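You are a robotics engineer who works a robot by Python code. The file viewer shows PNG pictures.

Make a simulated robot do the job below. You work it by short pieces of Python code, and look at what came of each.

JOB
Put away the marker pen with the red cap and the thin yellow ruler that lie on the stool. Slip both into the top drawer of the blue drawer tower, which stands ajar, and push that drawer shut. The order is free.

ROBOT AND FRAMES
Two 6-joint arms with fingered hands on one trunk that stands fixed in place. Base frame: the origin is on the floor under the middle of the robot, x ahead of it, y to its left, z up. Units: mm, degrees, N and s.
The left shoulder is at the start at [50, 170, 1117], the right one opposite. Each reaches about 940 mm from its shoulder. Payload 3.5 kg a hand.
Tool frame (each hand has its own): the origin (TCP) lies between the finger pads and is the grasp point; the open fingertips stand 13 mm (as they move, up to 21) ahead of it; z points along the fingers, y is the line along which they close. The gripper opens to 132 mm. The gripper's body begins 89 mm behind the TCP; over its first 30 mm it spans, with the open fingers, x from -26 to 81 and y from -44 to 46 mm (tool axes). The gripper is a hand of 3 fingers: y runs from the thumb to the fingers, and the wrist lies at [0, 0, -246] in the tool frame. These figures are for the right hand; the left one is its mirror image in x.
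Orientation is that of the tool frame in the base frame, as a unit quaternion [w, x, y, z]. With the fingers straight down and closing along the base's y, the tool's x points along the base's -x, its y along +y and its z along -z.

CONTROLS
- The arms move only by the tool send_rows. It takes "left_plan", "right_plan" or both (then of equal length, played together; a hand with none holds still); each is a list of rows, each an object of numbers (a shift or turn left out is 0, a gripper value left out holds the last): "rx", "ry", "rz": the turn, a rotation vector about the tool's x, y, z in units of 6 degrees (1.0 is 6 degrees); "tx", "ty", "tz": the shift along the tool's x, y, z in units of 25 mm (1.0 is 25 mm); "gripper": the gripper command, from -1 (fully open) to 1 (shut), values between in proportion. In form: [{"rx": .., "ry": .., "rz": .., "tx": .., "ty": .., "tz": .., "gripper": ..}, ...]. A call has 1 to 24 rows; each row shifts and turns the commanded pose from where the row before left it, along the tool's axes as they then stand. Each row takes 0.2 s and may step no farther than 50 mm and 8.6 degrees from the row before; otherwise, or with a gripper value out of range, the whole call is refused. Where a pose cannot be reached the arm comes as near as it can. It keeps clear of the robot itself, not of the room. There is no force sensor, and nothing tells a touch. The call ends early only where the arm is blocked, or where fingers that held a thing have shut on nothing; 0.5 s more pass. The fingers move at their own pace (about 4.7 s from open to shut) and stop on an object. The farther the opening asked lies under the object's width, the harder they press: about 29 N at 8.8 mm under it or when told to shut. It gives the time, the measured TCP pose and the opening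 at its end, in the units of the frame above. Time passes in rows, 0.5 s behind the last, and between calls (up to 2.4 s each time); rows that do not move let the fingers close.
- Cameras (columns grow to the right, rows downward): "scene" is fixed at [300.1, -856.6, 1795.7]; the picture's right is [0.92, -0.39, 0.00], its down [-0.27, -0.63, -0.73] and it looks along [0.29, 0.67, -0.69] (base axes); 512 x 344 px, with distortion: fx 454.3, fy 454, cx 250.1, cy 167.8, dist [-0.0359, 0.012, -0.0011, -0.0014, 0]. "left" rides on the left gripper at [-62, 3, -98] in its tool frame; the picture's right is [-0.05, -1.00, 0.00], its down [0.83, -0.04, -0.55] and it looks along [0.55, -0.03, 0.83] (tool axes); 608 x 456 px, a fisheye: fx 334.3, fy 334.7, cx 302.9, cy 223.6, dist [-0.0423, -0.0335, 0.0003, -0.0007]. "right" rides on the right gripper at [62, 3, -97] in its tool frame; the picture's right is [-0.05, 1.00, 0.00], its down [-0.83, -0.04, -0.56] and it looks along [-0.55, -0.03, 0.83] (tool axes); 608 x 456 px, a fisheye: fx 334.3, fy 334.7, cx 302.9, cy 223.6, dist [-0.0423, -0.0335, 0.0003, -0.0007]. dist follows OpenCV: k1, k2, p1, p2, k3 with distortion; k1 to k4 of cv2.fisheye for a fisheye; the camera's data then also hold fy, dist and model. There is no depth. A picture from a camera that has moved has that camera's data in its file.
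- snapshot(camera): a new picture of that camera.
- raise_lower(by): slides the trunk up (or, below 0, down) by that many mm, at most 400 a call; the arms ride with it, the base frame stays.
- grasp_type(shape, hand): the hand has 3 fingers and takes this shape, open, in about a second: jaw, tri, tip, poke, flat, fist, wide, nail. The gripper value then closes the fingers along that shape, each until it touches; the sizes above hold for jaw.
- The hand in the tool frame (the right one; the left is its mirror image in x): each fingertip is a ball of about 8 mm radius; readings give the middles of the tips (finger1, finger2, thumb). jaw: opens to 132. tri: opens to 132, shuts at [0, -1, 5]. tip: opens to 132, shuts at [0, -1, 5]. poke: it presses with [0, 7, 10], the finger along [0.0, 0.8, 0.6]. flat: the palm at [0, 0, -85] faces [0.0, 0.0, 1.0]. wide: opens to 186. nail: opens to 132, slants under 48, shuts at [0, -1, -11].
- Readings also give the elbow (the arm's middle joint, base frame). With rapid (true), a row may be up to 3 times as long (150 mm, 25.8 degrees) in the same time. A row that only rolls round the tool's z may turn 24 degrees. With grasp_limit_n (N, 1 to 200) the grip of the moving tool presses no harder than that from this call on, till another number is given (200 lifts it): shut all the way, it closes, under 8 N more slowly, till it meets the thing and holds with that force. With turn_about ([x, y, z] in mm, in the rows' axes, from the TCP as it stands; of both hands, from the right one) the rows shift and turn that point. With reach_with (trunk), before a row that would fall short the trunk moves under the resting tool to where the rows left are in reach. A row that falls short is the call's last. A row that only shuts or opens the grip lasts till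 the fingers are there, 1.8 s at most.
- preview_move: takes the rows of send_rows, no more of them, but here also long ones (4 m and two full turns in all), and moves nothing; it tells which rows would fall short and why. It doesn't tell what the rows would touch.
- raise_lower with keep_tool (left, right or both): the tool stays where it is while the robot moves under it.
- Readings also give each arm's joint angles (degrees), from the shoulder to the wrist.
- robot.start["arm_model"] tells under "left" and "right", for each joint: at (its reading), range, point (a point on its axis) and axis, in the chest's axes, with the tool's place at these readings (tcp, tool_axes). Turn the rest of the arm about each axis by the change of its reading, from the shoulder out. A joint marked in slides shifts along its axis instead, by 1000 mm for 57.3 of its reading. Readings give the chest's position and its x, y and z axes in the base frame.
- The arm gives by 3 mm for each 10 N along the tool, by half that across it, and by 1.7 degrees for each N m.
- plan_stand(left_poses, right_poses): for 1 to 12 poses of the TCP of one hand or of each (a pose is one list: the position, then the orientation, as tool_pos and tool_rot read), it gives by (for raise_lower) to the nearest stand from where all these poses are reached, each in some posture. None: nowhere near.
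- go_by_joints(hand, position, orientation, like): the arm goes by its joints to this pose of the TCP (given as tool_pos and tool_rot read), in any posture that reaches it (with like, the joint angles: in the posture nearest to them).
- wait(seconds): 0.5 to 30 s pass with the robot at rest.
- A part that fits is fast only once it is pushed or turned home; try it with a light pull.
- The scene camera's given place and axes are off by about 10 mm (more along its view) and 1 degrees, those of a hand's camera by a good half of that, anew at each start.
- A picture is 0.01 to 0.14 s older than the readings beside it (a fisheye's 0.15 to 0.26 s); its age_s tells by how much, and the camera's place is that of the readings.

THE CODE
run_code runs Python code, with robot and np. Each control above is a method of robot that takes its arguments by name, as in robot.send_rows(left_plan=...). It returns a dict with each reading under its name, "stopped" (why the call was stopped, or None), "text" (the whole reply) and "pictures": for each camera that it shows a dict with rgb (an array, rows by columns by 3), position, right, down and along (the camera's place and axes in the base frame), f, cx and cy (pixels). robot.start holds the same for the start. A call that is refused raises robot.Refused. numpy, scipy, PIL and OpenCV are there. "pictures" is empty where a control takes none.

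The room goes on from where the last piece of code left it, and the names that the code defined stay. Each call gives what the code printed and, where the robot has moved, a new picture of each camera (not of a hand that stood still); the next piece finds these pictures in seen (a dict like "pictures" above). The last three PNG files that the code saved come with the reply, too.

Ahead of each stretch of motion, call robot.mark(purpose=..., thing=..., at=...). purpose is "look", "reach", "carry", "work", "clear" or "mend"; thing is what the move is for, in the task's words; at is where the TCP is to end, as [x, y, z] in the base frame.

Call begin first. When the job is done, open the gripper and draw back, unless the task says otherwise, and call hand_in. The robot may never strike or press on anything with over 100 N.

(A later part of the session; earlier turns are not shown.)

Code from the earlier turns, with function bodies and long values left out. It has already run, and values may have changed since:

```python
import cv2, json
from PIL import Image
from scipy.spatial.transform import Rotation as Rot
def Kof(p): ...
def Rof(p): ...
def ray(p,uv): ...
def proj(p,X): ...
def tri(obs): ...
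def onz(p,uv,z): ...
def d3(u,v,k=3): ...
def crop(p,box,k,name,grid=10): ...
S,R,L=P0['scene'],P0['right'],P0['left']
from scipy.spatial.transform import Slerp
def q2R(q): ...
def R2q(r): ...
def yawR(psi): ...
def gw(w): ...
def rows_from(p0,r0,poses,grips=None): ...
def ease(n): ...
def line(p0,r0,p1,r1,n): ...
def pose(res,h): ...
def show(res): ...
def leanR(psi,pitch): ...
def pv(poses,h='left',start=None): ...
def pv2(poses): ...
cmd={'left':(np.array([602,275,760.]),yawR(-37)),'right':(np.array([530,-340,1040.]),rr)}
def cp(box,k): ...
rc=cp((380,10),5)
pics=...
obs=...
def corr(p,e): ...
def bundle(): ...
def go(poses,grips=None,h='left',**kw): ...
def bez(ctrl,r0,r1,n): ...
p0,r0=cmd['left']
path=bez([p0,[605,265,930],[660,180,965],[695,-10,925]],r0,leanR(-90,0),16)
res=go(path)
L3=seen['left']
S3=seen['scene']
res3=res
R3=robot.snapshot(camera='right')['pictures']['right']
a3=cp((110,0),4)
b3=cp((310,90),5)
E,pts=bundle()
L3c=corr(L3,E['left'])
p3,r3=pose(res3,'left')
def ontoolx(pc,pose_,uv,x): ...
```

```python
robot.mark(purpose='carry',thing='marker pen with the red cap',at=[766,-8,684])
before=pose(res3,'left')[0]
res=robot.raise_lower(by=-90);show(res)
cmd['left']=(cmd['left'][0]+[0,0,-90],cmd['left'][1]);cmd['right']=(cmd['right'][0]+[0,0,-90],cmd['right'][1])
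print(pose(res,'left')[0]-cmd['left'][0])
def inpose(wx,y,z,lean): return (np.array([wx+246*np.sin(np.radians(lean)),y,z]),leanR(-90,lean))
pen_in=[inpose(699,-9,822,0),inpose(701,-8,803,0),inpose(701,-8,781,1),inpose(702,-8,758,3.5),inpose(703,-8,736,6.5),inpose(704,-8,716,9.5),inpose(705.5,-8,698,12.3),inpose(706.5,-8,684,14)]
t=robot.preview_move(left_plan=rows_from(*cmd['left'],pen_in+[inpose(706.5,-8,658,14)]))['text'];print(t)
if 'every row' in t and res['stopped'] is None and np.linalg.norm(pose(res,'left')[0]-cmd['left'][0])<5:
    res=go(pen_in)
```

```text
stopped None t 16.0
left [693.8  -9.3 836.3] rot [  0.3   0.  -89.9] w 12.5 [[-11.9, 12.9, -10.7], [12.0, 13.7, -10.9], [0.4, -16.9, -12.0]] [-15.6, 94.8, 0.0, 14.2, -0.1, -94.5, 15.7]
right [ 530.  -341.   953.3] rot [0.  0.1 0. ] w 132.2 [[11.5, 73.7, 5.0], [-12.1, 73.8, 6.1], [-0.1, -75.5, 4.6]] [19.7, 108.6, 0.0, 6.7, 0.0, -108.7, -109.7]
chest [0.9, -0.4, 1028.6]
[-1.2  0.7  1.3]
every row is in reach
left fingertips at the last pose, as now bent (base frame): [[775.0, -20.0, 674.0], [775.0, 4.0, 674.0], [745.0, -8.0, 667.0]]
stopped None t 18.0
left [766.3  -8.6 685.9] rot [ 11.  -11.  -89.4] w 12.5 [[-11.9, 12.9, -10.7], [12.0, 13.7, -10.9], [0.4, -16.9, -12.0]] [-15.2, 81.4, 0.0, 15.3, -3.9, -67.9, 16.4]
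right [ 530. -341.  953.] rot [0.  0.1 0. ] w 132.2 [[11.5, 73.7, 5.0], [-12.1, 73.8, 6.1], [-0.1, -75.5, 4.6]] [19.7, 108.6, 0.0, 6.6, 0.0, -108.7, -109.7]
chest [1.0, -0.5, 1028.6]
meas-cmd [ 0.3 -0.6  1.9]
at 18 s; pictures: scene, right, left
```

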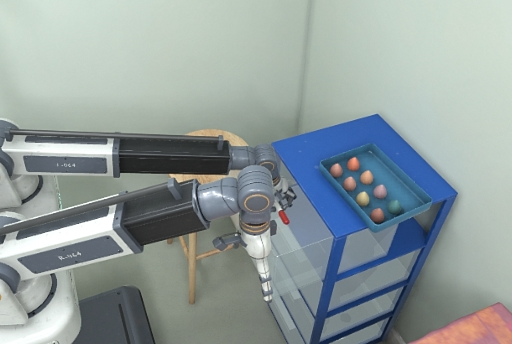

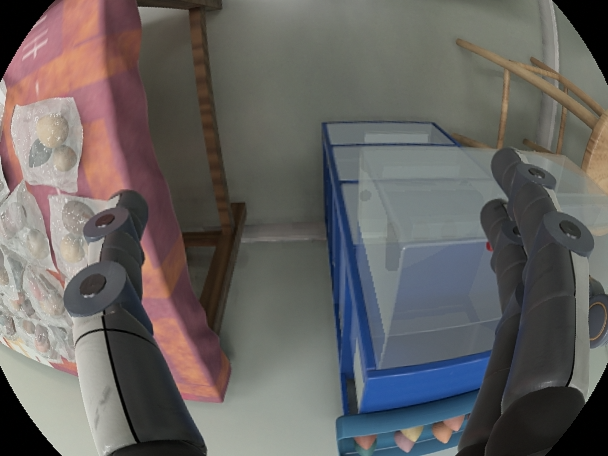

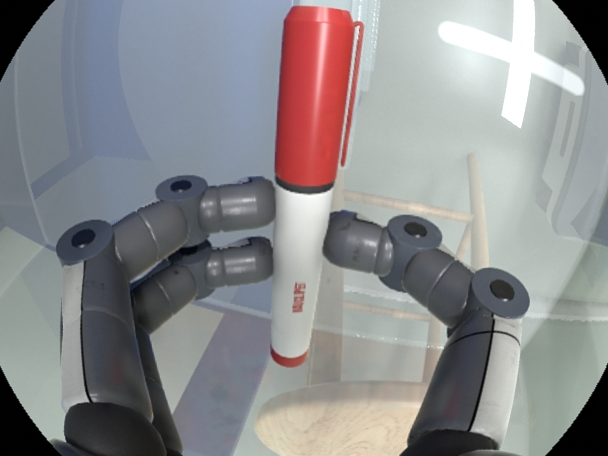

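```python
L4,R4,S4=seen['left'],seen['right'],seen['scene'];res4=res
L4c=corr(L4,E['left'])
crop(L4,(0,150,608,420),3,'a.png',20)
crop(S4,(190,110,350,260),7,'c.png',20)
for z in (655,660,665,670,675): print(z,onz(L3c,a3(550,630),z).round(1),onz(L4c,(390,324),z).round(1),onz(L4c,(560,343),z).round(1),onz(L4c,(240,297),z).round(1))
```

```text
655 [753.5  80.6 655. ] [713.3  74.4 655. ] [577.1  77.6 655. ] [804.1  78.3 655. ]
660 [752.8  78.6 660. ] [714.4  68.7 660. ] [583.6  71.8 660. ] [801.7  72.4 660. ]
665 [752.   76.5 665. ] [715.6  63.  665. ] [590.   65.9 665. ] [799.3  66.6 665. ]
670 [751.2  74.4 670. ] [716.7  57.3 670. ] [596.5  60.1 670. ] [796.9  60.7 670. ]
675 [750.5  72.4 675. ] [717.9  51.6 675. ] [603.   54.3 675. ] [794.5  54.9 675. ]
at 18 s; pictures: a.png, c.png
```

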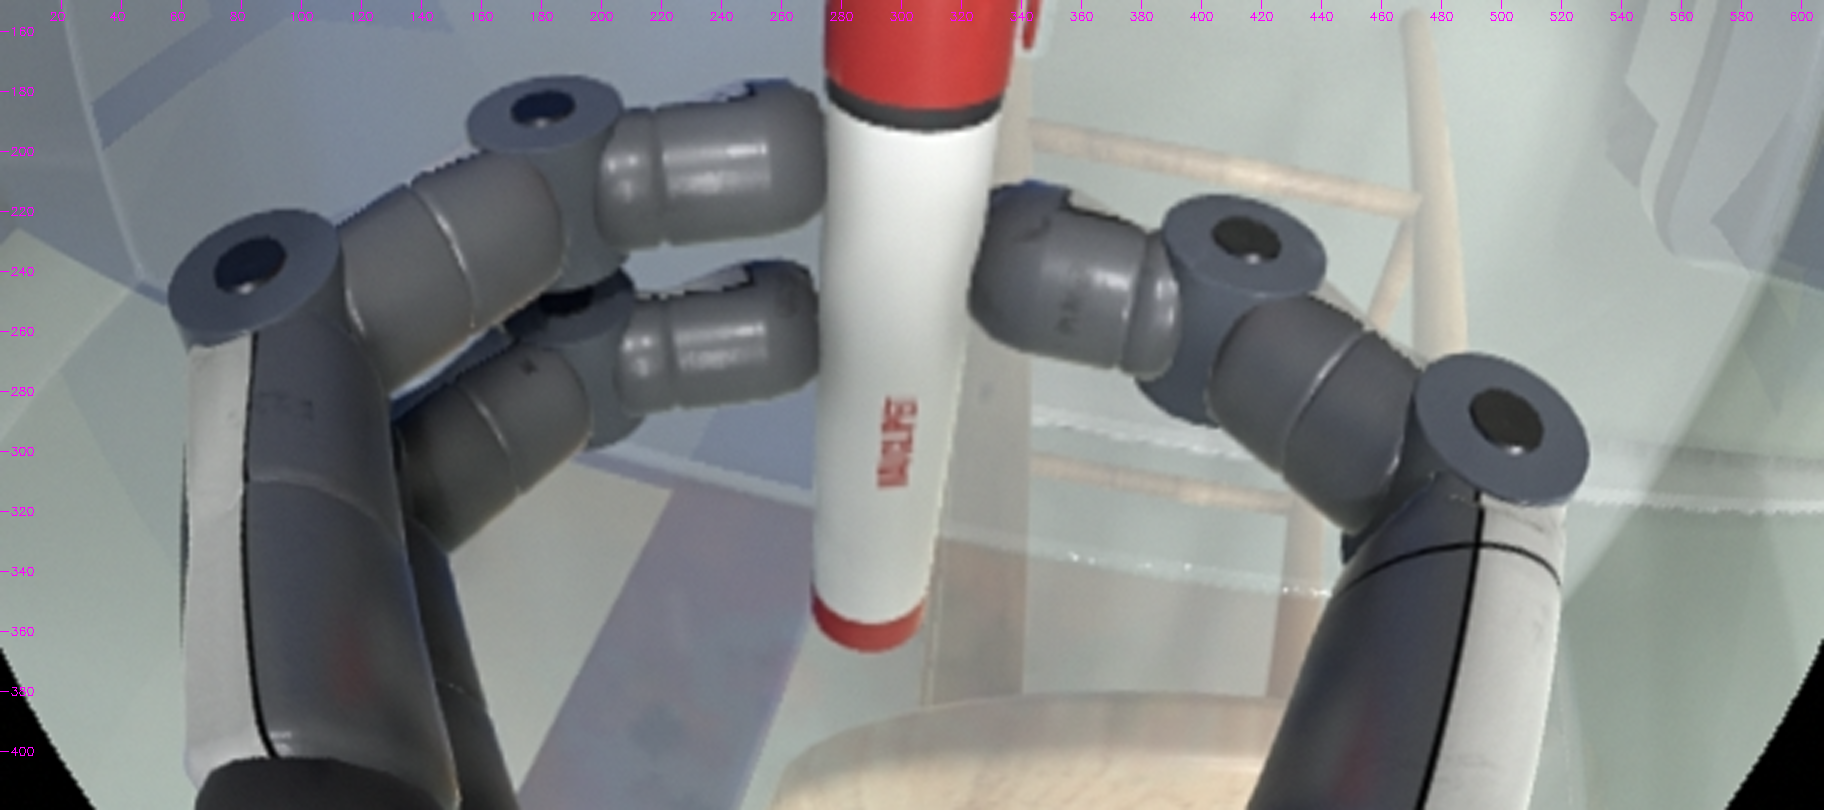

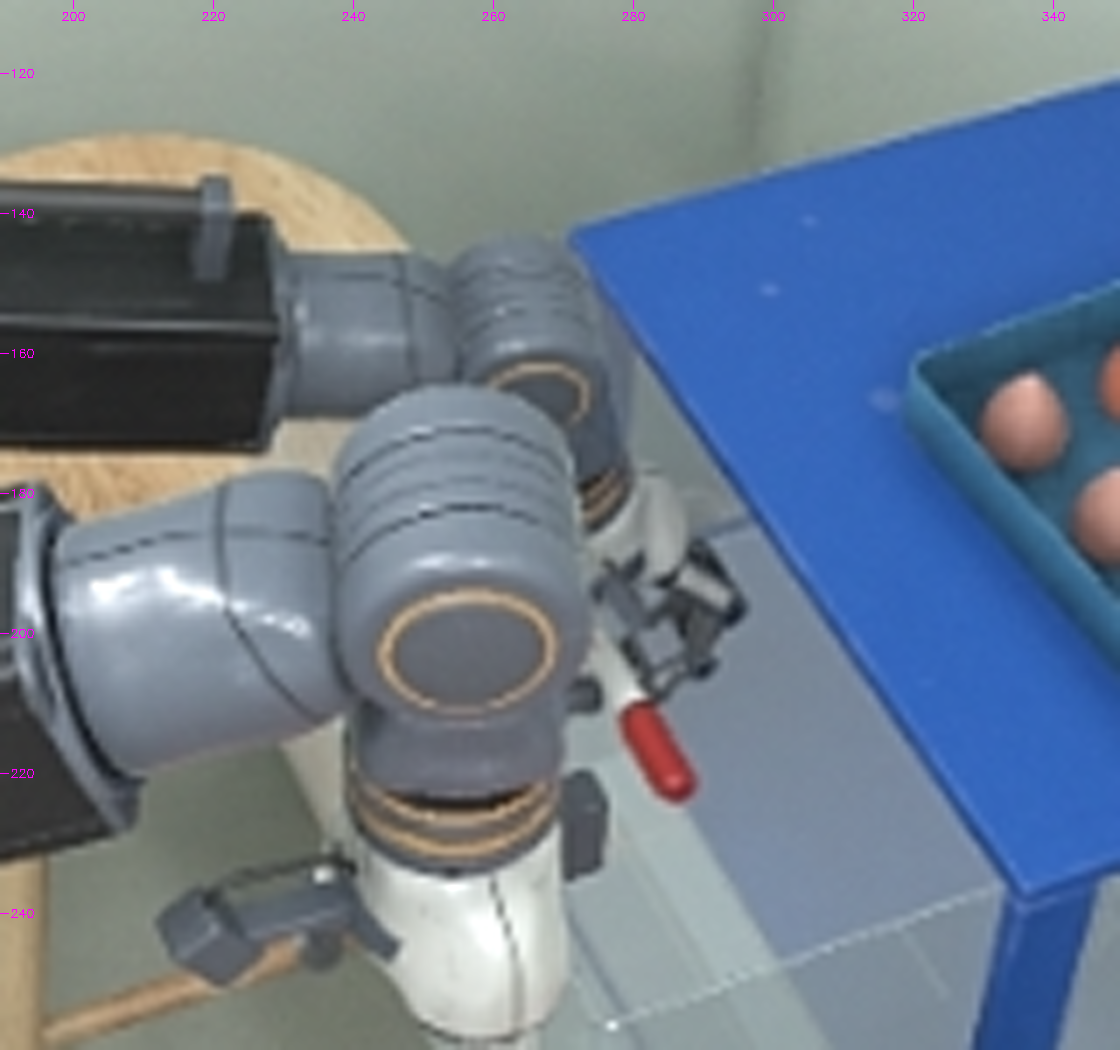

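```python
a4=cp((0,150),3)
for z in (655,660,665,670,675): print(z,onz(L3c,a3(550,637),z).round(1),onz(L3c,a3(950,660),z).round(1),'|',[onz(L4c,a4(*q),z).round(1) for q in [(812,507),(950,538),(1330,592),(1570,582),(1790,225)]])
```

```text
655 [753.6  82.9 655. ] [632.3  84.1 655. ] | [array([784.8,  91.9, 655. ]), array([755.3,  91.7, 655. ]), array([674.1,  89.1, 655. ]), array([615.3,  79.1, 655. ]), array([611.8, -16.4, 655. ])]
660 [752.8  80.8 660. ] [633.2  82.  660. ] | [array([783.1,  85.5, 660. ]), array([754.8,  85.4, 660. ]), array([676.8,  82.8, 660. ]), array([620.3,  73.3, 660. ]), array([617. , -18.5, 660. ])]
665 [752.   78.7 665. ] [634.1  79.9 665. ] | [array([781.5,  79.1, 665. ]), array([754.3,  79. , 665. ]), array([679.5,  76.6, 665. ]), array([625.3,  67.4, 665. ]), array([622.1, -20.7, 665. ])]
670 [751.3  76.6 670. ] [634.9  77.8 670. ] | [array([779.8,  72.7, 670. ]), array([753.8,  72.6, 670. ]), array([682.1,  70.3, 670. ]), array([630.3,  61.5, 670. ]), array([627.2, -22.8, 670. ])]
675 [750.5  74.6 675. ] [635.8  75.7 675. ] | [array([778.2,  66.3, 675. ]), array([753.4,  66.2, 675. ]), array([684.8,  64. , 675. ]), array([635.3,  55.6, 675. ]), array([632.4, -25. , 675. ])]
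at 18 s; pictures: none, as the robot has not moved
```

```python
robot.mark(purpose='carry',thing='marker pen with the red cap',at=[766,-8,664])
res=go([inpose(706.5,-8,z,14) for z in (677,671,667,664)])
```

```text
stopped None t 19.0
left [765.4  -7.9 665.6] rot [ 11.  -11.  -89.4] w 12.5 [[-11.9, 12.9, -10.7], [12.0, 13.7, -10.9], [0.4, -16.9, -12.0]] [-15.2, 79.8, 0.0, 15.4, -3.9, -66.3, 16.5]
right [ 529.9 -341.   953. ] rot [0.  0.1 0. ] w 132.2 [[11.5, 73.7, 5.0], [-12.1, 73.8, 6.1], [-0.1, -75.5, 4.6]] [19.7, 108.6, 0.0, 6.6, 0.0, -108.7, -109.7]
chest [0.8, -0.4, 1028.6]
meas-cmd [-0.6  0.1  1.6]
at 19 s; pictures: scene, left
```

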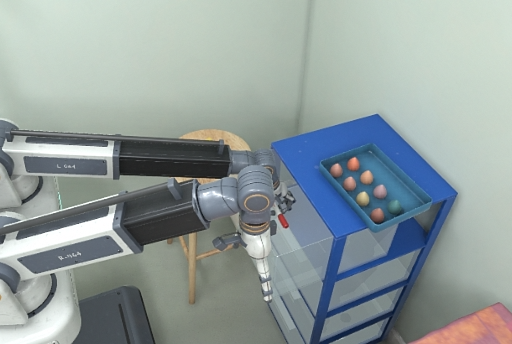

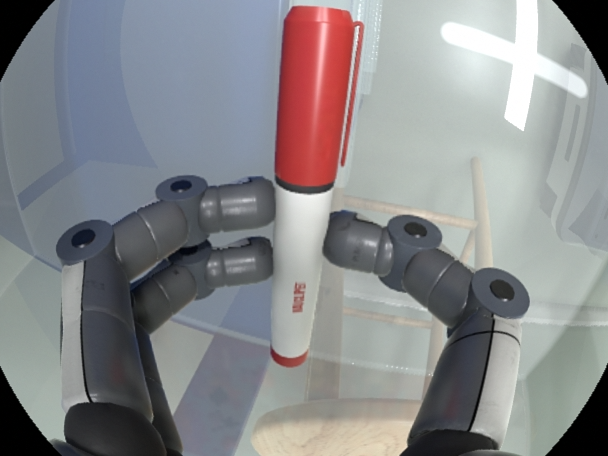

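```python
robot.mark(purpose='carry',thing='marker pen with the red cap',at=[766,-8,660.5])
res=go([inpose(706.5,-8,660.5,14)])
```

```text
stopped None t 19.5
left [763.1  -7.7 664.2] rot [ 10.8 -10.8 -89.4] w 12.4 [[-11.9, 12.9, -10.7], [12.0, 13.7, -10.9], [-0.4, -15.8, -13.0]] [-15.2, 79.7, 0.0, 15.5, -3.9, -66.4, 16.4]
right [ 529.  -341.3  952.7] rot [0.  0.1 0. ] w 132.2 [[11.5, 73.7, 5.0], [-12.1, 73.8, 6.1], [-0.1, -75.5, 4.6]] [19.7, 108.6, 0.0, 6.6, 0.0, -108.6, -109.7]
chest [1.0, -0.8, 1028.8]
meas-cmd [-2.9  0.3  3.7]
at 19 s; pictures: scene
```

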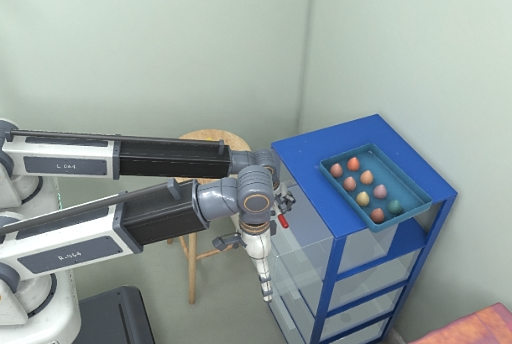

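```python
robot.mark(purpose='clear',thing='marker pen with the red cap',at=[760,-8,695])
res=go([inpose(706.5,-8,664,14),inpose(706.5,-8,665.5,14),inpose(706.5,-8,666,14),inpose(706.5,-8,667,14),inpose(706,-8,674,14),inpose(705.5,-8,684,13.7),inpose(705,-8,695,12.7)],gw(27))
```

```text
stopped None t 21.3
left [756.9  -7.5 696.4] rot [  9.9 -10.1 -89.4] w 26.5 [[-12.1, 21.3, -10.8], [12.0, 22.2, -11.4], [-0.3, -22.6, -11.8]] [-15.2, 82.3, 0.0, 15.0, -3.5, -69.9, 16.2]
right [ 528.1 -340.9  952.2] rot [0.  0.1 0. ] w 132.2 [[11.5, 73.7, 5.0], [-12.1, 73.8, 6.1], [-0.1, -75.5, 4.6]] [19.7, 108.6, 0.0, 6.6, 0.0, -108.6, -109.7]
chest [0.9, -0.2, 1028.9]
meas-cmd [-2.2  0.5  1.4]
at 21 s; pictures: scene, left
```

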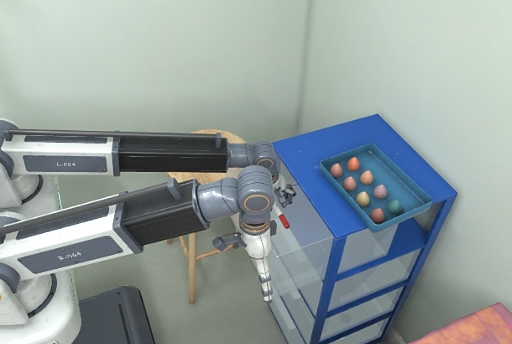

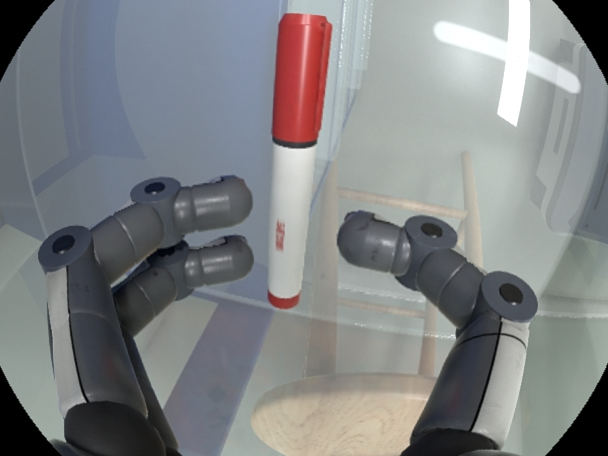

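```python
L5=seen['left'];L5c=corr(L5,E['left'])
print('pen now',onz(L5c,(303,16),671).round(1),onz(L5c,(283,303),671).round(1))
out=[inpose(704,-8,714,9.8),inpose(703,-8,740,6),inpose(702,-8,772,2),inpose(701.5,-8,808,0),inpose(701,-8,845,0),inpose(701,-8,882,0)]
arc=bez([out[-1][0],[700,-2,965],[610,300,990],[597,397,880],[597,397,675]],out[-1][1],yawR(-158),18)
path=out+arc
pp=cmd['left'][0]
for p,r in path: print(p.round(0),np.linalg.norm(p-pp).round(0));pp=p
t=robot.preview_move(left_plan=rows_from(*cmd['left'],path))['text'];print(t)
if 'every row' in t:
    robot.mark(purpose='reach',thing='thin yellow ruler',at=[597,397,675])
    res=go(path,[gw(27)]*7+[gw(44)]*17)
```

```text
pen now [764.  -75.4 671. ] [766.8  69.9 671. ]
[746.  -8. 714.] 23.0
[729.  -8. 740.] 31.0
[711.  -8. 772.] 37.0
[702.  -8. 808.] 37.0
[701.  -8. 845.] 37.0
[701.  -8. 882.] 37.0
[699.  -1. 900.] 19.0
[694.  17. 916.] 24.0
[687.  42. 928.] 29.0
[678.  72. 937.] 33.0
[669. 106. 943.] 36.0
[659. 143. 944.] 38.0
[648. 182. 941.] 40.0
[638. 221. 934.] 41.0
[628. 260. 921.] 42.0
[619. 296. 902.] 42.0
[611. 328. 877.] 41.0
[606. 354. 846.] 40.0
[602. 372. 813.] 38.0
[599. 384. 780.] 36.0
[598. 391. 748.] 33.0
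[597. 395. 719.] 29.0
[597. 397. 695.] 25.0
[597. 397. 675.] 20.0
every row is in reach
left fingertips at the last pose, as now bent (base frame): [[592.0, 373.0, 687.0], [615.0, 381.0, 687.0], [587.0, 418.0, 688.0]]
stopped None t 26.6
left [596.8 397.5 676.1] rot [   0.3    0.  -158. ] w 41.4 [[-12.4, 30.7, -10.2], [12.5, 29.5, -9.9], [-0.3, -31.0, -12.3]] [22.6, 79.9, 0.0, 10.3, 0.0, -79.6, -90.6]
right [ 527.9 -340.5  952.5] rot [0.  0.1 0. ] w 132.2 [[11.5, 73.7, 5.0], [-12.1, 73.8, 6.1], [-0.1, -75.5, 4.6]] [19.7, 108.6, 0.0, 6.6, 0.0, -108.6, -109.7]
chest [0.7, 0.3, 1028.9]
meas-cmd [-0.2  0.5  1.1]
at 27 s; pictures: scene, left
```

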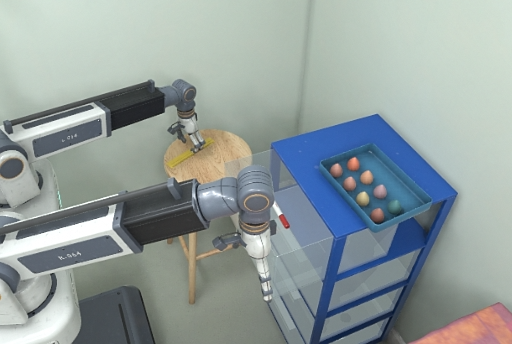

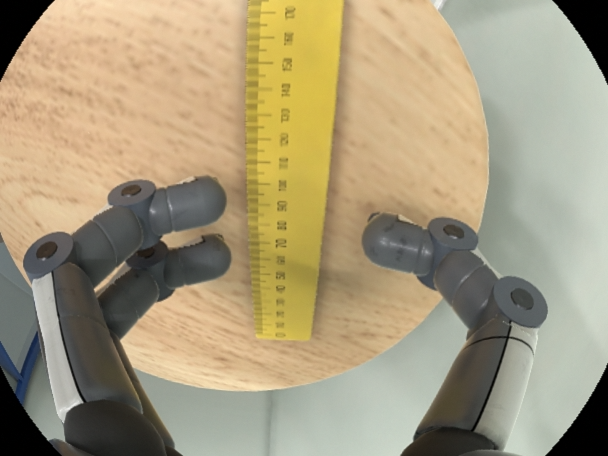

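```python
L6=seen['left'];L6c=corr(L6,E['left']);p6,r6=pose(res,'left');res6=res
im=L6['rgb'].astype(float);ye=(im[...,1]-im[...,2])/(im.sum(2)+1)
for v in (10,60,120,180,240,300,330):
    xs=np.where(ye[v,200:400]>0.19)[0]+200
    A=onz(L6c,(xs.min()-.5,v),647.5);B=onz(L6c,(xs.max()+.5,v),647.5)
    print(v,xs.min(),xs.max(),r6.inv().apply(A-p6).round(1),r6.inv().apply(B-p6).round(1),((A+B)/2).round(1))
print('end',r6.inv().apply(onz(L6c,(283,340),647.5)-p6))
for X in res['left_fingertips']: print(X,proj(L6c,p6+r6.apply(X)))
crop(L6,(150,150,450,350),5,'a.png',20)
```

```text
10 250 341 [-70.8  21.3  28.3] [-72.3 -12.7  28.3] [532.2 366.7 647.5]
60 248 337 [-50.1  21.4  28.4] [-51.5 -12.6  28.4] [551.4 374.4 647.5]
120 247 333 [-25.2  21.5  28.5] [-26.8 -13.1  28.5] [574.4 383.9 647.5]
180 248 326 [ 1.9 21.5 28.6] [  0.3 -12.6  28.6] [599.6 393.8 647.5]
240 254 320 [34.3 19.6 28.7] [ 32.6 -12.7  28.7] [629.2 406.9 647.5]
300 255 313 [77.1 20.8 28.9] [ 75.  -12.6  28.9] [669.  422.3 647.5]
330 258 309 [105.5  20.3  29. ] [103.2 -12.3  29. ] [695.2 433.  647.5]
end [115.11544818   4.0687632   29.05514624]
[-12.4, 30.7, -10.2] [[201.51974463 193.82008913]]
[12.5, 29.5, -9.9] [[212.71953727 254.65068449]]
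[-0.3, -31.0, -12.3] [[389.11187665 236.63091381]]
at 27 s; pictures: a.png
```

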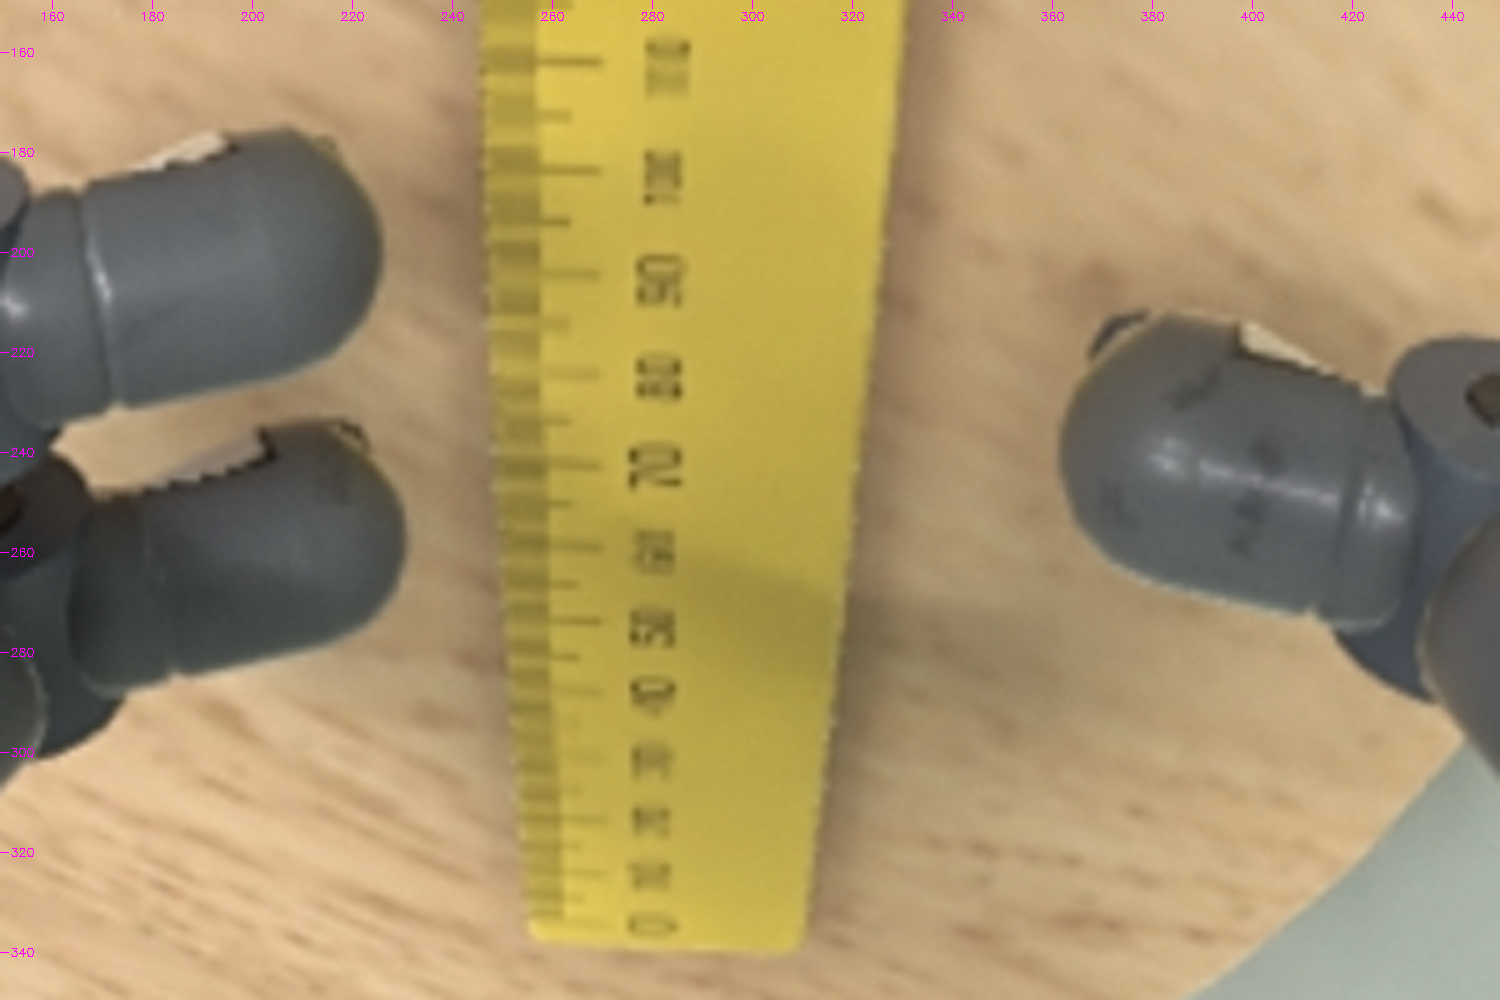

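```python
robot.mark(purpose='reach',thing='thin yellow ruler',at=[603.3,394.8,642])
r_=yawR(-158)
res=go([([601,395.6,666],r_),([603,394.9,657],r_),([603.3,394.8,650],r_)])
L7=robot.snapshot(camera='left')['pictures']['left'];L7c=corr(L7,E['left']);p7,r7=pose(res,'left')
im=L7['rgb'].astype(float);ye=(im[...,1]-im[...,2])/(im.sum(2)+1)
for v in (10,60,120,180,300,340):
    xs=np.where(ye[v,200:400]>0.19)[0]+200
    A=onz(L7c,(xs.min()-.5,v),648);B=onz(L7c,(xs.max()+.5,v),648)
    print(v,xs.min(),xs.max(),r7.inv().apply(A-p7).round(1),r7.inv().apply(B-p7).round(1))
```

```text
stopped None t 27.6
left [603.1 395.5 651.7] rot [   0.3    0.  -157.9] w 41.4 [[-12.4, 30.7, -10.2], [12.5, 29.5, -9.9], [-0.3, -31.0, -12.3]] [22.2, 77.7, 0.0, 10.8, 0.0, -77.4, -90.1]
right [ 528.  -340.4  952.5] rot [0.  0.1 0. ] w 132.2 [[11.5, 73.7, 5.0], [-12.1, 73.8, 6.1], [-0.1, -75.5, 4.6]] [19.7, 108.6, 0.0, 6.6, 0.0, -108.6, -109.7]
chest [0.8, 0.3, 1028.9]
meas-cmd [-0.2  0.7  1.7]
10 266 364 [-68.8  11.3   3.4] [-71.  -18.4   3.4]
60 259 360 [-52.1  12.8   3.5] [-54.  -18.4   3.5]
120 248 354 [-32.   16.1   3.6] [-33.7 -18.5   3.6]
180 250 346 [-10.   15.7   3.7] [-11.6 -18.3   3.6]
300 257 327 [51.  15.1  3.9] [ 49.2 -17.5   3.9]
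340 259 321 [83.1 15.5  4. ] [ 80.9 -17.7   4. ]
at 28 s; pictures: scene, left
```

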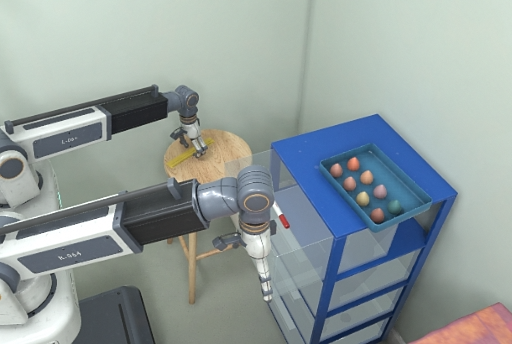

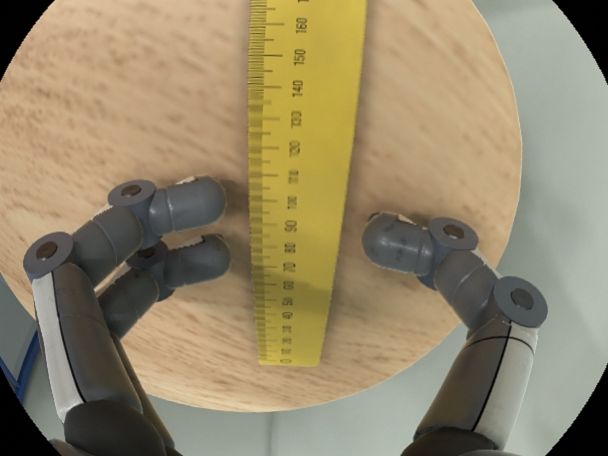

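```python
P=[603.1,395.3]
res=go([(P+[646],r_),(P+[642],r_),(P+[642],r_),(P+[642],r_)],[None,None,None,1.0],grasp_limit_n=5)
```

```text
stopped None t 29.7
left [601.9 396.3 645. ] rot [   0.5    0.3 -157.9] w 28.1 [[-11.9, 19.5, -12.9], [12.1, 19.7, -11.1], [-0.4, -25.8, -12.1]] [22.3, 77.1, 0.0, 10.9, 0.0, -76.7, -90.2]
right [ 527.7 -340.5  952.6] rot [0.  0.1 0. ] w 132.2 [[11.5, 73.7, 5.0], [-12.1, 73.8, 6.1], [-0.1, -75.5, 4.6]] [19.7, 108.6, 0.0, 6.6, 0.0, -108.6, -109.7]
chest [0.8, 0.9, 1028.0]
meas-cmd [-1.2  1.   3. ]
at 30 s; pictures: scene, left
```

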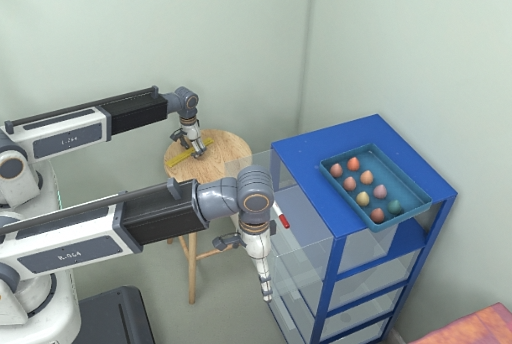

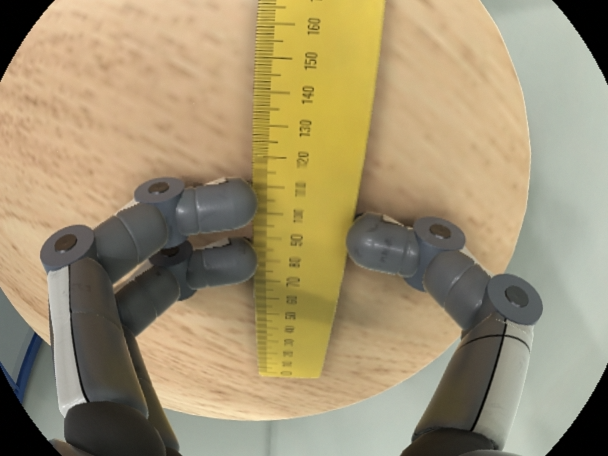

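```python
robot.mark(purpose='carry',thing='thin yellow ruler',at=P+[682])
res=go([(P+[z],r_) for z in (650,658,666,674,682)])
```

```text
stopped None t 31.1
left [600.9 397.1 683.6] rot [   0.5    0.2 -158. ] w 27.0 [[-11.6, 20.1, -10.9], [12.1, 19.7, -11.1], [0.2, -24.3, -12.6]] [22.3, 80.6, 0.0, 10.4, 0.0, -80.3, -90.3]
right [ 527.9 -340.4  952.5] rot [0.  0.1 0. ] w 132.2 [[11.5, 73.7, 5.0], [-12.1, 73.8, 6.1], [-0.1, -75.5, 4.6]] [19.7, 108.6, 0.0, 6.6, 0.0, -108.6, -109.7]
chest [1.2, 1.0, 1028.0]
meas-cmd [-2.2  1.8  1.6]
at 31 s; pictures: scene, left
```

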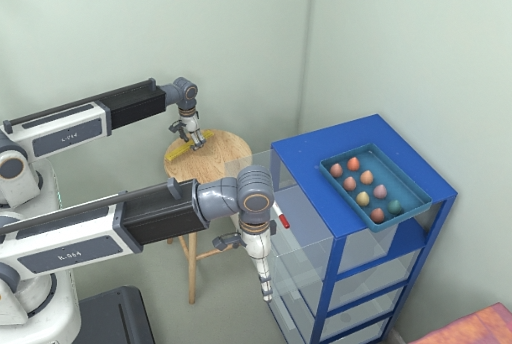

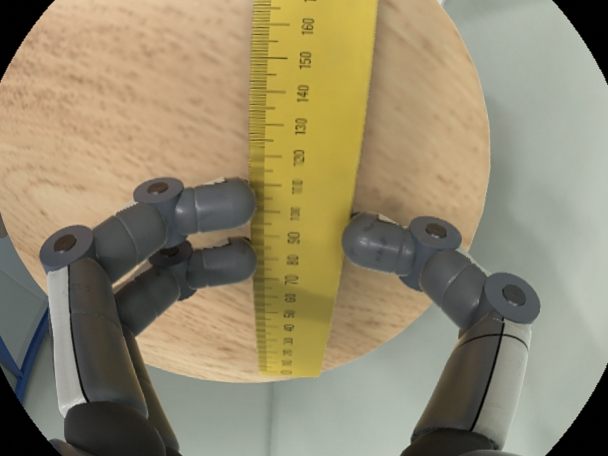

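```python
p0,r0=cmd['left']
path=bez([p0,[603,395,900],[615,300,995],[695,-25,965],[701.5,-44,895]],r0,yawR(-90),24)
pp=p0
for p,r in path: print(p.round(0),np.linalg.norm(p-pp).round(0));pp=p
t=robot.preview_move(left_plan=rows_from(p0,r0,path))['text'];print(t)
if 'every row' in t:
    robot.mark(purpose='carry',thing='thin yellow ruler',at=[701.5,-44,895])
    res=go(path)
```

```text
[603. 395. 697.] 15.0
[603. 394. 715.] 18.0
[603. 393. 735.] 21.0
[604. 390. 758.] 23.0
[605. 385. 783.] 25.0
[606. 377. 809.] 27.0
[608. 365. 835.] 29.0
[611. 349. 860.] 30.0
[615. 329. 884.] 31.0
[620. 304. 903.] 32.0
[626. 276. 920.] 33.0
[632. 247. 932.] 33.0
[639. 216. 941.] 33.0
[646. 184. 946.] 33.0
[653. 153. 950.] 32.0
[660. 123. 950.] 31.0
[667.  93. 949.] 30.0
[674.  66. 946.] 29.0
[680.  40. 941.] 27.0
[686.  16. 935.] 25.0
[691.  -5. 928.] 23.0
[696. -23. 918.] 21.0
[699. -37. 908.] 18.0
[702. -44. 895.] 15.0
every row is in reach
left fingertips at the last pose, as now bent (base frame): [[720.0, -56.0, 908.0], [720.0, -32.0, 908.0], [676.0, -44.0, 909.0]]
stopped None t 36.5
left [699.2 -43.8 895.5] rot [  0.4  -0.4 -89.8] w 26.7 [[-11.6, 20.1, -10.9], [12.1, 19.7, -11.1], [0.2, -24.3, -12.6]] [-18.3, 99.6, 0.0, 15.5, -0.1, -99.1, 18.4]
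right [ 528.  -341.   952.2] rot [0.  0.1 0. ] w 132.2 [[11.5, 73.7, 5.0], [-12.1, 73.8, 6.1], [-0.1, -75.5, 4.6]] [19.7, 108.6, 0.0, 6.6, 0.0, -108.6, -109.7]
chest [0.7, 0.4, 1028.6]
meas-cmd [-2.3  0.2  0.5]
at 36 s; pictures: scene, left
```

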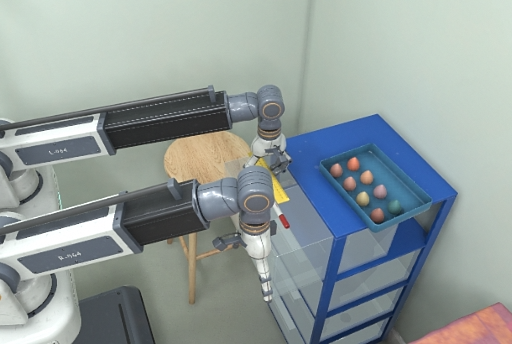

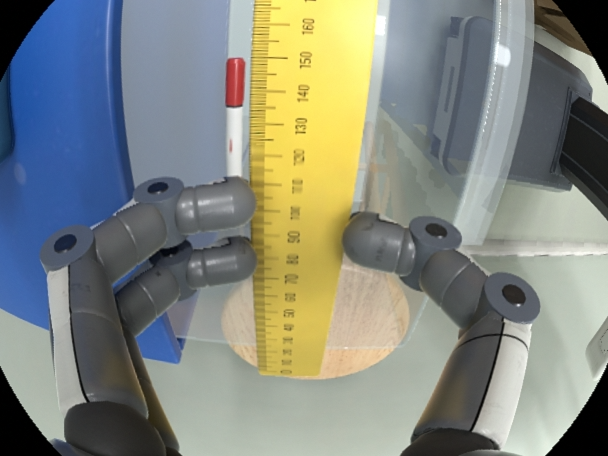

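```python
L8=seen['left'];L8c=corr(L8,E['left']);p8,r8=pose(res,'left');res8=res
end=onz(L8c,(290,376.5),p8[2]+3);wall=onz(L8c,(345,346),860)
print('end',end.round(1),'wall',wall.round(1),'100 mark',onz(L8c,(278,212),p8[2]+3).round(1),'tower edge',onz(L8c,(112,100),876).round(1),'front inner',onz(L8c,(470,140),860).round(1),'pen',onz(L8c,(235,105),675).round(1))
down=[inpose(701.5,-44,880,0),inpose(701.5,-44,860,0),inpose(701.5,-44,836,0),inpose(701.5,-44,810,0),inpose(701,-44,783,.3),inpose(699,-44,756,1),inpose(697,-44,730,1.8),inpose(696,-44,707,2.2),inpose(695,-44,689,2.5),inpose(695,-44,676,2.5),inpose(695,-44,668,2.5),inpose(695,-44,663.5,2.5),inpose(695,-44,661,2.5)]
t=robot.preview_move(left_plan=rows_from(*cmd['left'],down))['text'];print(t)
if 'every row' in t and wall[1]-end[1]>8:
    robot.mark(purpose='carry',thing='thin yellow ruler',at=[706,-44,661])
    res=go(down)
```

```text
end [698.5  65.8 898.5] wall [660.   87.1 860. ] 100 mark [705.8 -45.5 898.5] tower edge [778.1 -82.9 876. ] front inner [619.3 -67.2 860. ] pen [763.6 -28.3 675. ]
every row is in reach
left fingertips at the last pose, as now bent (base frame): [[724.0, -56.0, 675.0], [724.0, -32.0, 675.0], [680.0, -44.0, 674.0]]
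stopped None t 39.5
left [704.8 -43.6 663.6] rot [  2.   -1.9 -90. ] w 25.6 [[-11.8, 20.0, -10.3], [12.1, 21.3, -9.8], [0.2, -24.3, -12.6]] [-18.4, 80.1, 0.0, 15.3, -0.9, -77.6, 18.7]
right [ 527.8 -341.   952.3] rot [0.  0.1 0. ] w 132.2 [[11.5, 73.7, 5.0], [-12.1, 73.8, 6.1], [-0.1, -75.5, 4.6]] [19.7, 108.6, 0.0, 6.6, 0.0, -108.6, -109.7]
chest [0.5, 0.4, 1028.6]
meas-cmd [-0.9  0.4  2.6]
at 40 s; pictures: scene, left
```

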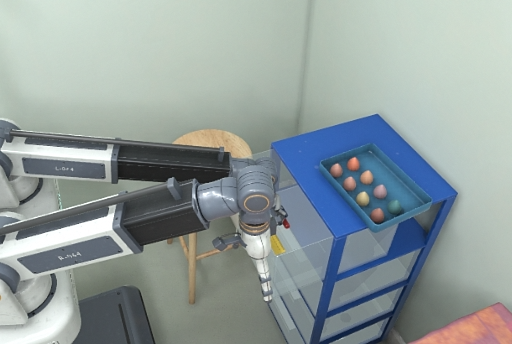

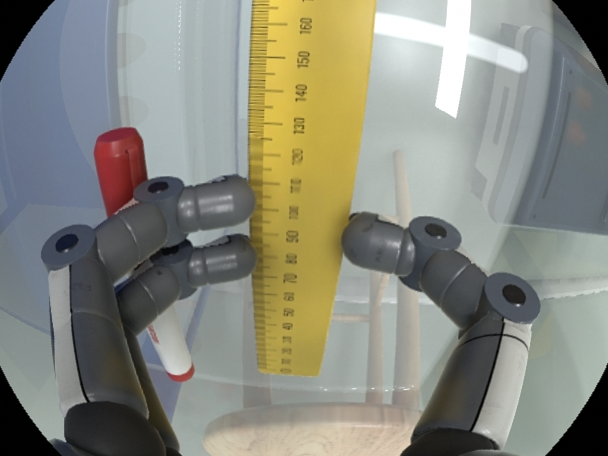

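```python
robot.mark(purpose='clear',thing='thin yellow ruler',at=[705,-44,700])
res=go([cmd['left'],inpose(695,-44,666,2.5),inpose(695,-44,674,2.5),inpose(695,-44,686,2.4),inpose(696,-44,700,2.2)],gw(43))
```

```text
stopped None t 41.8
left [705.3 -43.8 701.4] rot [  2.   -1.9 -90. ] w 42.4 [[-12.4, 28.2, -10.5], [12.5, 28.6, -10.7], [0.4, -31.3, -12.0]] [-18.5, 83.3, 0.0, 15.0, -0.9, -80.8, 18.7]
right [ 528.  -341.   952.2] rot [0.  0.1 0. ] w 132.2 [[11.5, 73.7, 5.0], [-12.1, 73.8, 6.1], [-0.1, -75.5, 4.6]] [19.7, 108.6, 0.0, 6.6, 0.0, -108.6, -109.7]
chest [0.7, 0.4, 1028.6]
meas-cmd [-0.1  0.2  1.4]
at 42 s; pictures: scene, left
```

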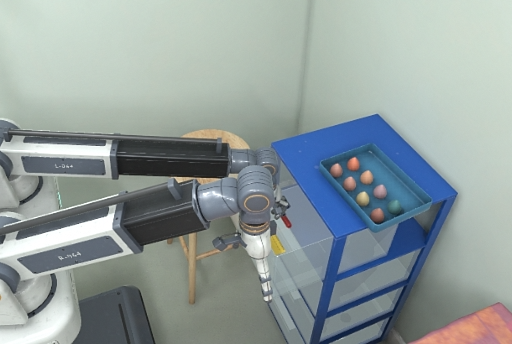

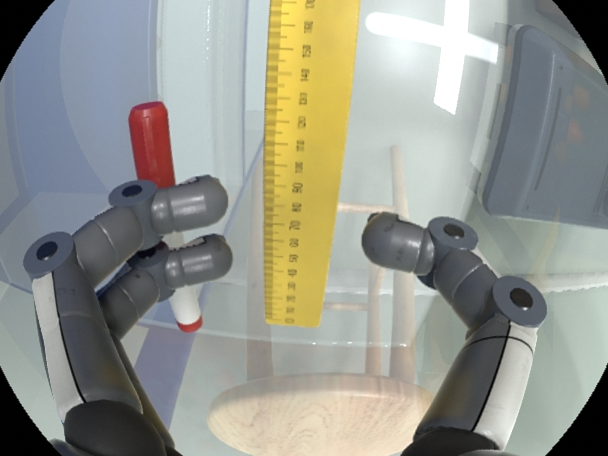

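```python
Rc,R3c,R4c,Sc=corr(R,E['right']),corr(R3,E['right']),corr(R4,E['right']),corr(S,E['scene'])
print('2nd handle',tri([(Rc,(298,147)),(R3c,b3(440,533)),(Sc,(299,262))]),tri([(Rc,(408,146)),(R3c,b3(875,520)),(L3c,a3(556,332))]))
out=[inpose(697,-44,720,1.6),inpose(699,-44,747,1),inpose(701,-44,779,.3),inpose(702,-44,813,0),inpose(702,-44,846,0),inpose(702,-44,878,0)]
arc=bez([out[-1][0],[698,-48,930],[540,-95,945],[520,-99,850],[548,-99,797]],out[-1][1],leanR(-90,33),12)
path=out+arc
pp=cmd['left'][0]
for p,r in path: print(p.round(0),np.linalg.norm(p-pp).round(0));pp=p
t=robot.preview_move(left_plan=rows_from(*cmd['left'],path+[([740,-99,797],leanR(-90,33))]))['text'];print(t)
if 'every row' in t:
    robot.mark(purpose='reach',thing='top drawer of the blue drawer tower',at=[548,-99,797])
    res=go(path,1.0,grasp_limit_n=200)
```

```text
2nd handle (array([ 749.5, -191.8,  639.1]), [2.2, 2.7, 0.6]) (array([754.4,  -7.5, 632. ]), [1.4, 0.8, 1.0])
[704. -44. 720.] 20.0
[703. -44. 747.] 27.0
[702. -44. 779.] 32.0
[702. -44. 813.] 34.0
[702. -44. 846.] 33.0
[702. -44. 878.] 32.0
[697. -46. 891.] 14.0
[684. -51. 902.] 18.0
[664. -57. 911.] 22.0
[641. -64. 914.] 25.0
[615. -72. 913.] 27.0
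[590. -80. 906.] 28.0
[566. -87. 892.] 28.0
[549. -93. 873.] 27.0
[540. -96. 850.] 25.0
[539. -98. 828.] 22.0
[543. -99. 810.] 18.0
[548. -99. 797.] 14.0
every row is in reach
left fingertips at the last pose, as now bent (base frame): [[757.0, -111.0, 824.0], [757.0, -87.0, 823.0], [706.0, -99.0, 792.0]]
stopped None t 45.8
left [546.9 -98.9 797.1] rot [ 25.9 -25.7 -87.3] w 0.0 [[-12.4, 3.1, -11.3], [12.2, 3.2, -11.6], [-0.1, -6.1, -13.3]] [-36.8, 87.0, 0.0, 1.8, -22.0, -61.5, 43.1]
right [ 527.7 -341.   952.4] rot [0.  0.1 0. ] w 132.2 [[11.5, 73.7, 5.0], [-12.1, 73.8, 6.1], [-0.1, -75.5, 4.6]] [19.7, 108.6, 0.0, 6.6, 0.0, -108.6, -109.7]
chest [0.4, 0.3, 1028.6]
meas-cmd [-1.1  0.1  0.1]
at 46 s; pictures: scene, left
```

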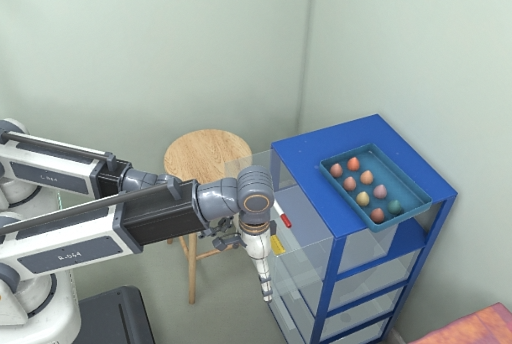

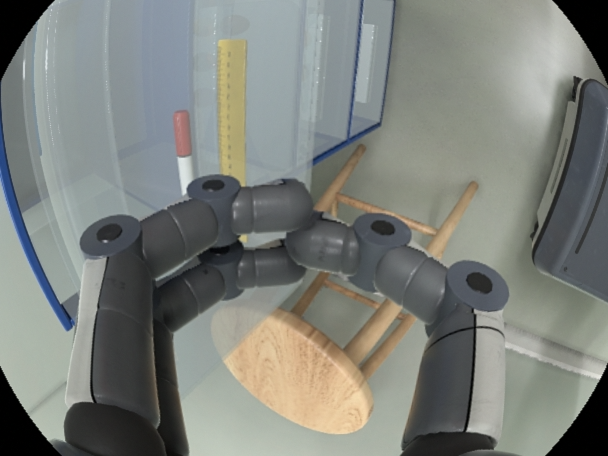

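```python
L9=seen['left'];L9c=corr(L9,E['left']);p9,r9=pose(res,'left');res9=res;S9=seen['scene']
for nm,uv,x in [('distal',(212,185),-21.5),('middle',(109,233),-22.5)]:
    q=ontoolx(L9c,(p9,r9),uv,x);print(nm,q,(p9+r9.apply(q)).round(1))
k=5;im=cv2.resize(L9['rgb'][0:280,0:300],None,fx=k,fy=k,interpolation=cv2.INTER_CUBIC).astype(float)
im=np.clip((im-100)*2.6,0,255).astype(np.uint8).copy()
for (x,z),col in [((590,857),(255,0,0)),((590,835),(255,0,255)),((617,860),(0,255,0)),((617,660),(255,255,0)),((778,876),(0,0,0))]:
    for y in range(-190,-9,15):
        u=proj(L9c,[x,y,z])[0];cv2.circle(im,(int((u[0]+.5)*k),int((u[1]+.5)*k)),4,col,-1)
Image.fromarray(im).save('a.png')
R9=robot.snapshot(camera='right')['pictures']['right'];crop(R9,(310,100,608,420),4,'b.png',20)
```

```text
distal [-21.5  25.7 -19. ] [ 558.1 -120.4  827. ]
middle [-22.5  45.7 -45.2] [ 560.7 -121.5  859.9]
at 48 s; pictures: a.png, b.png
```

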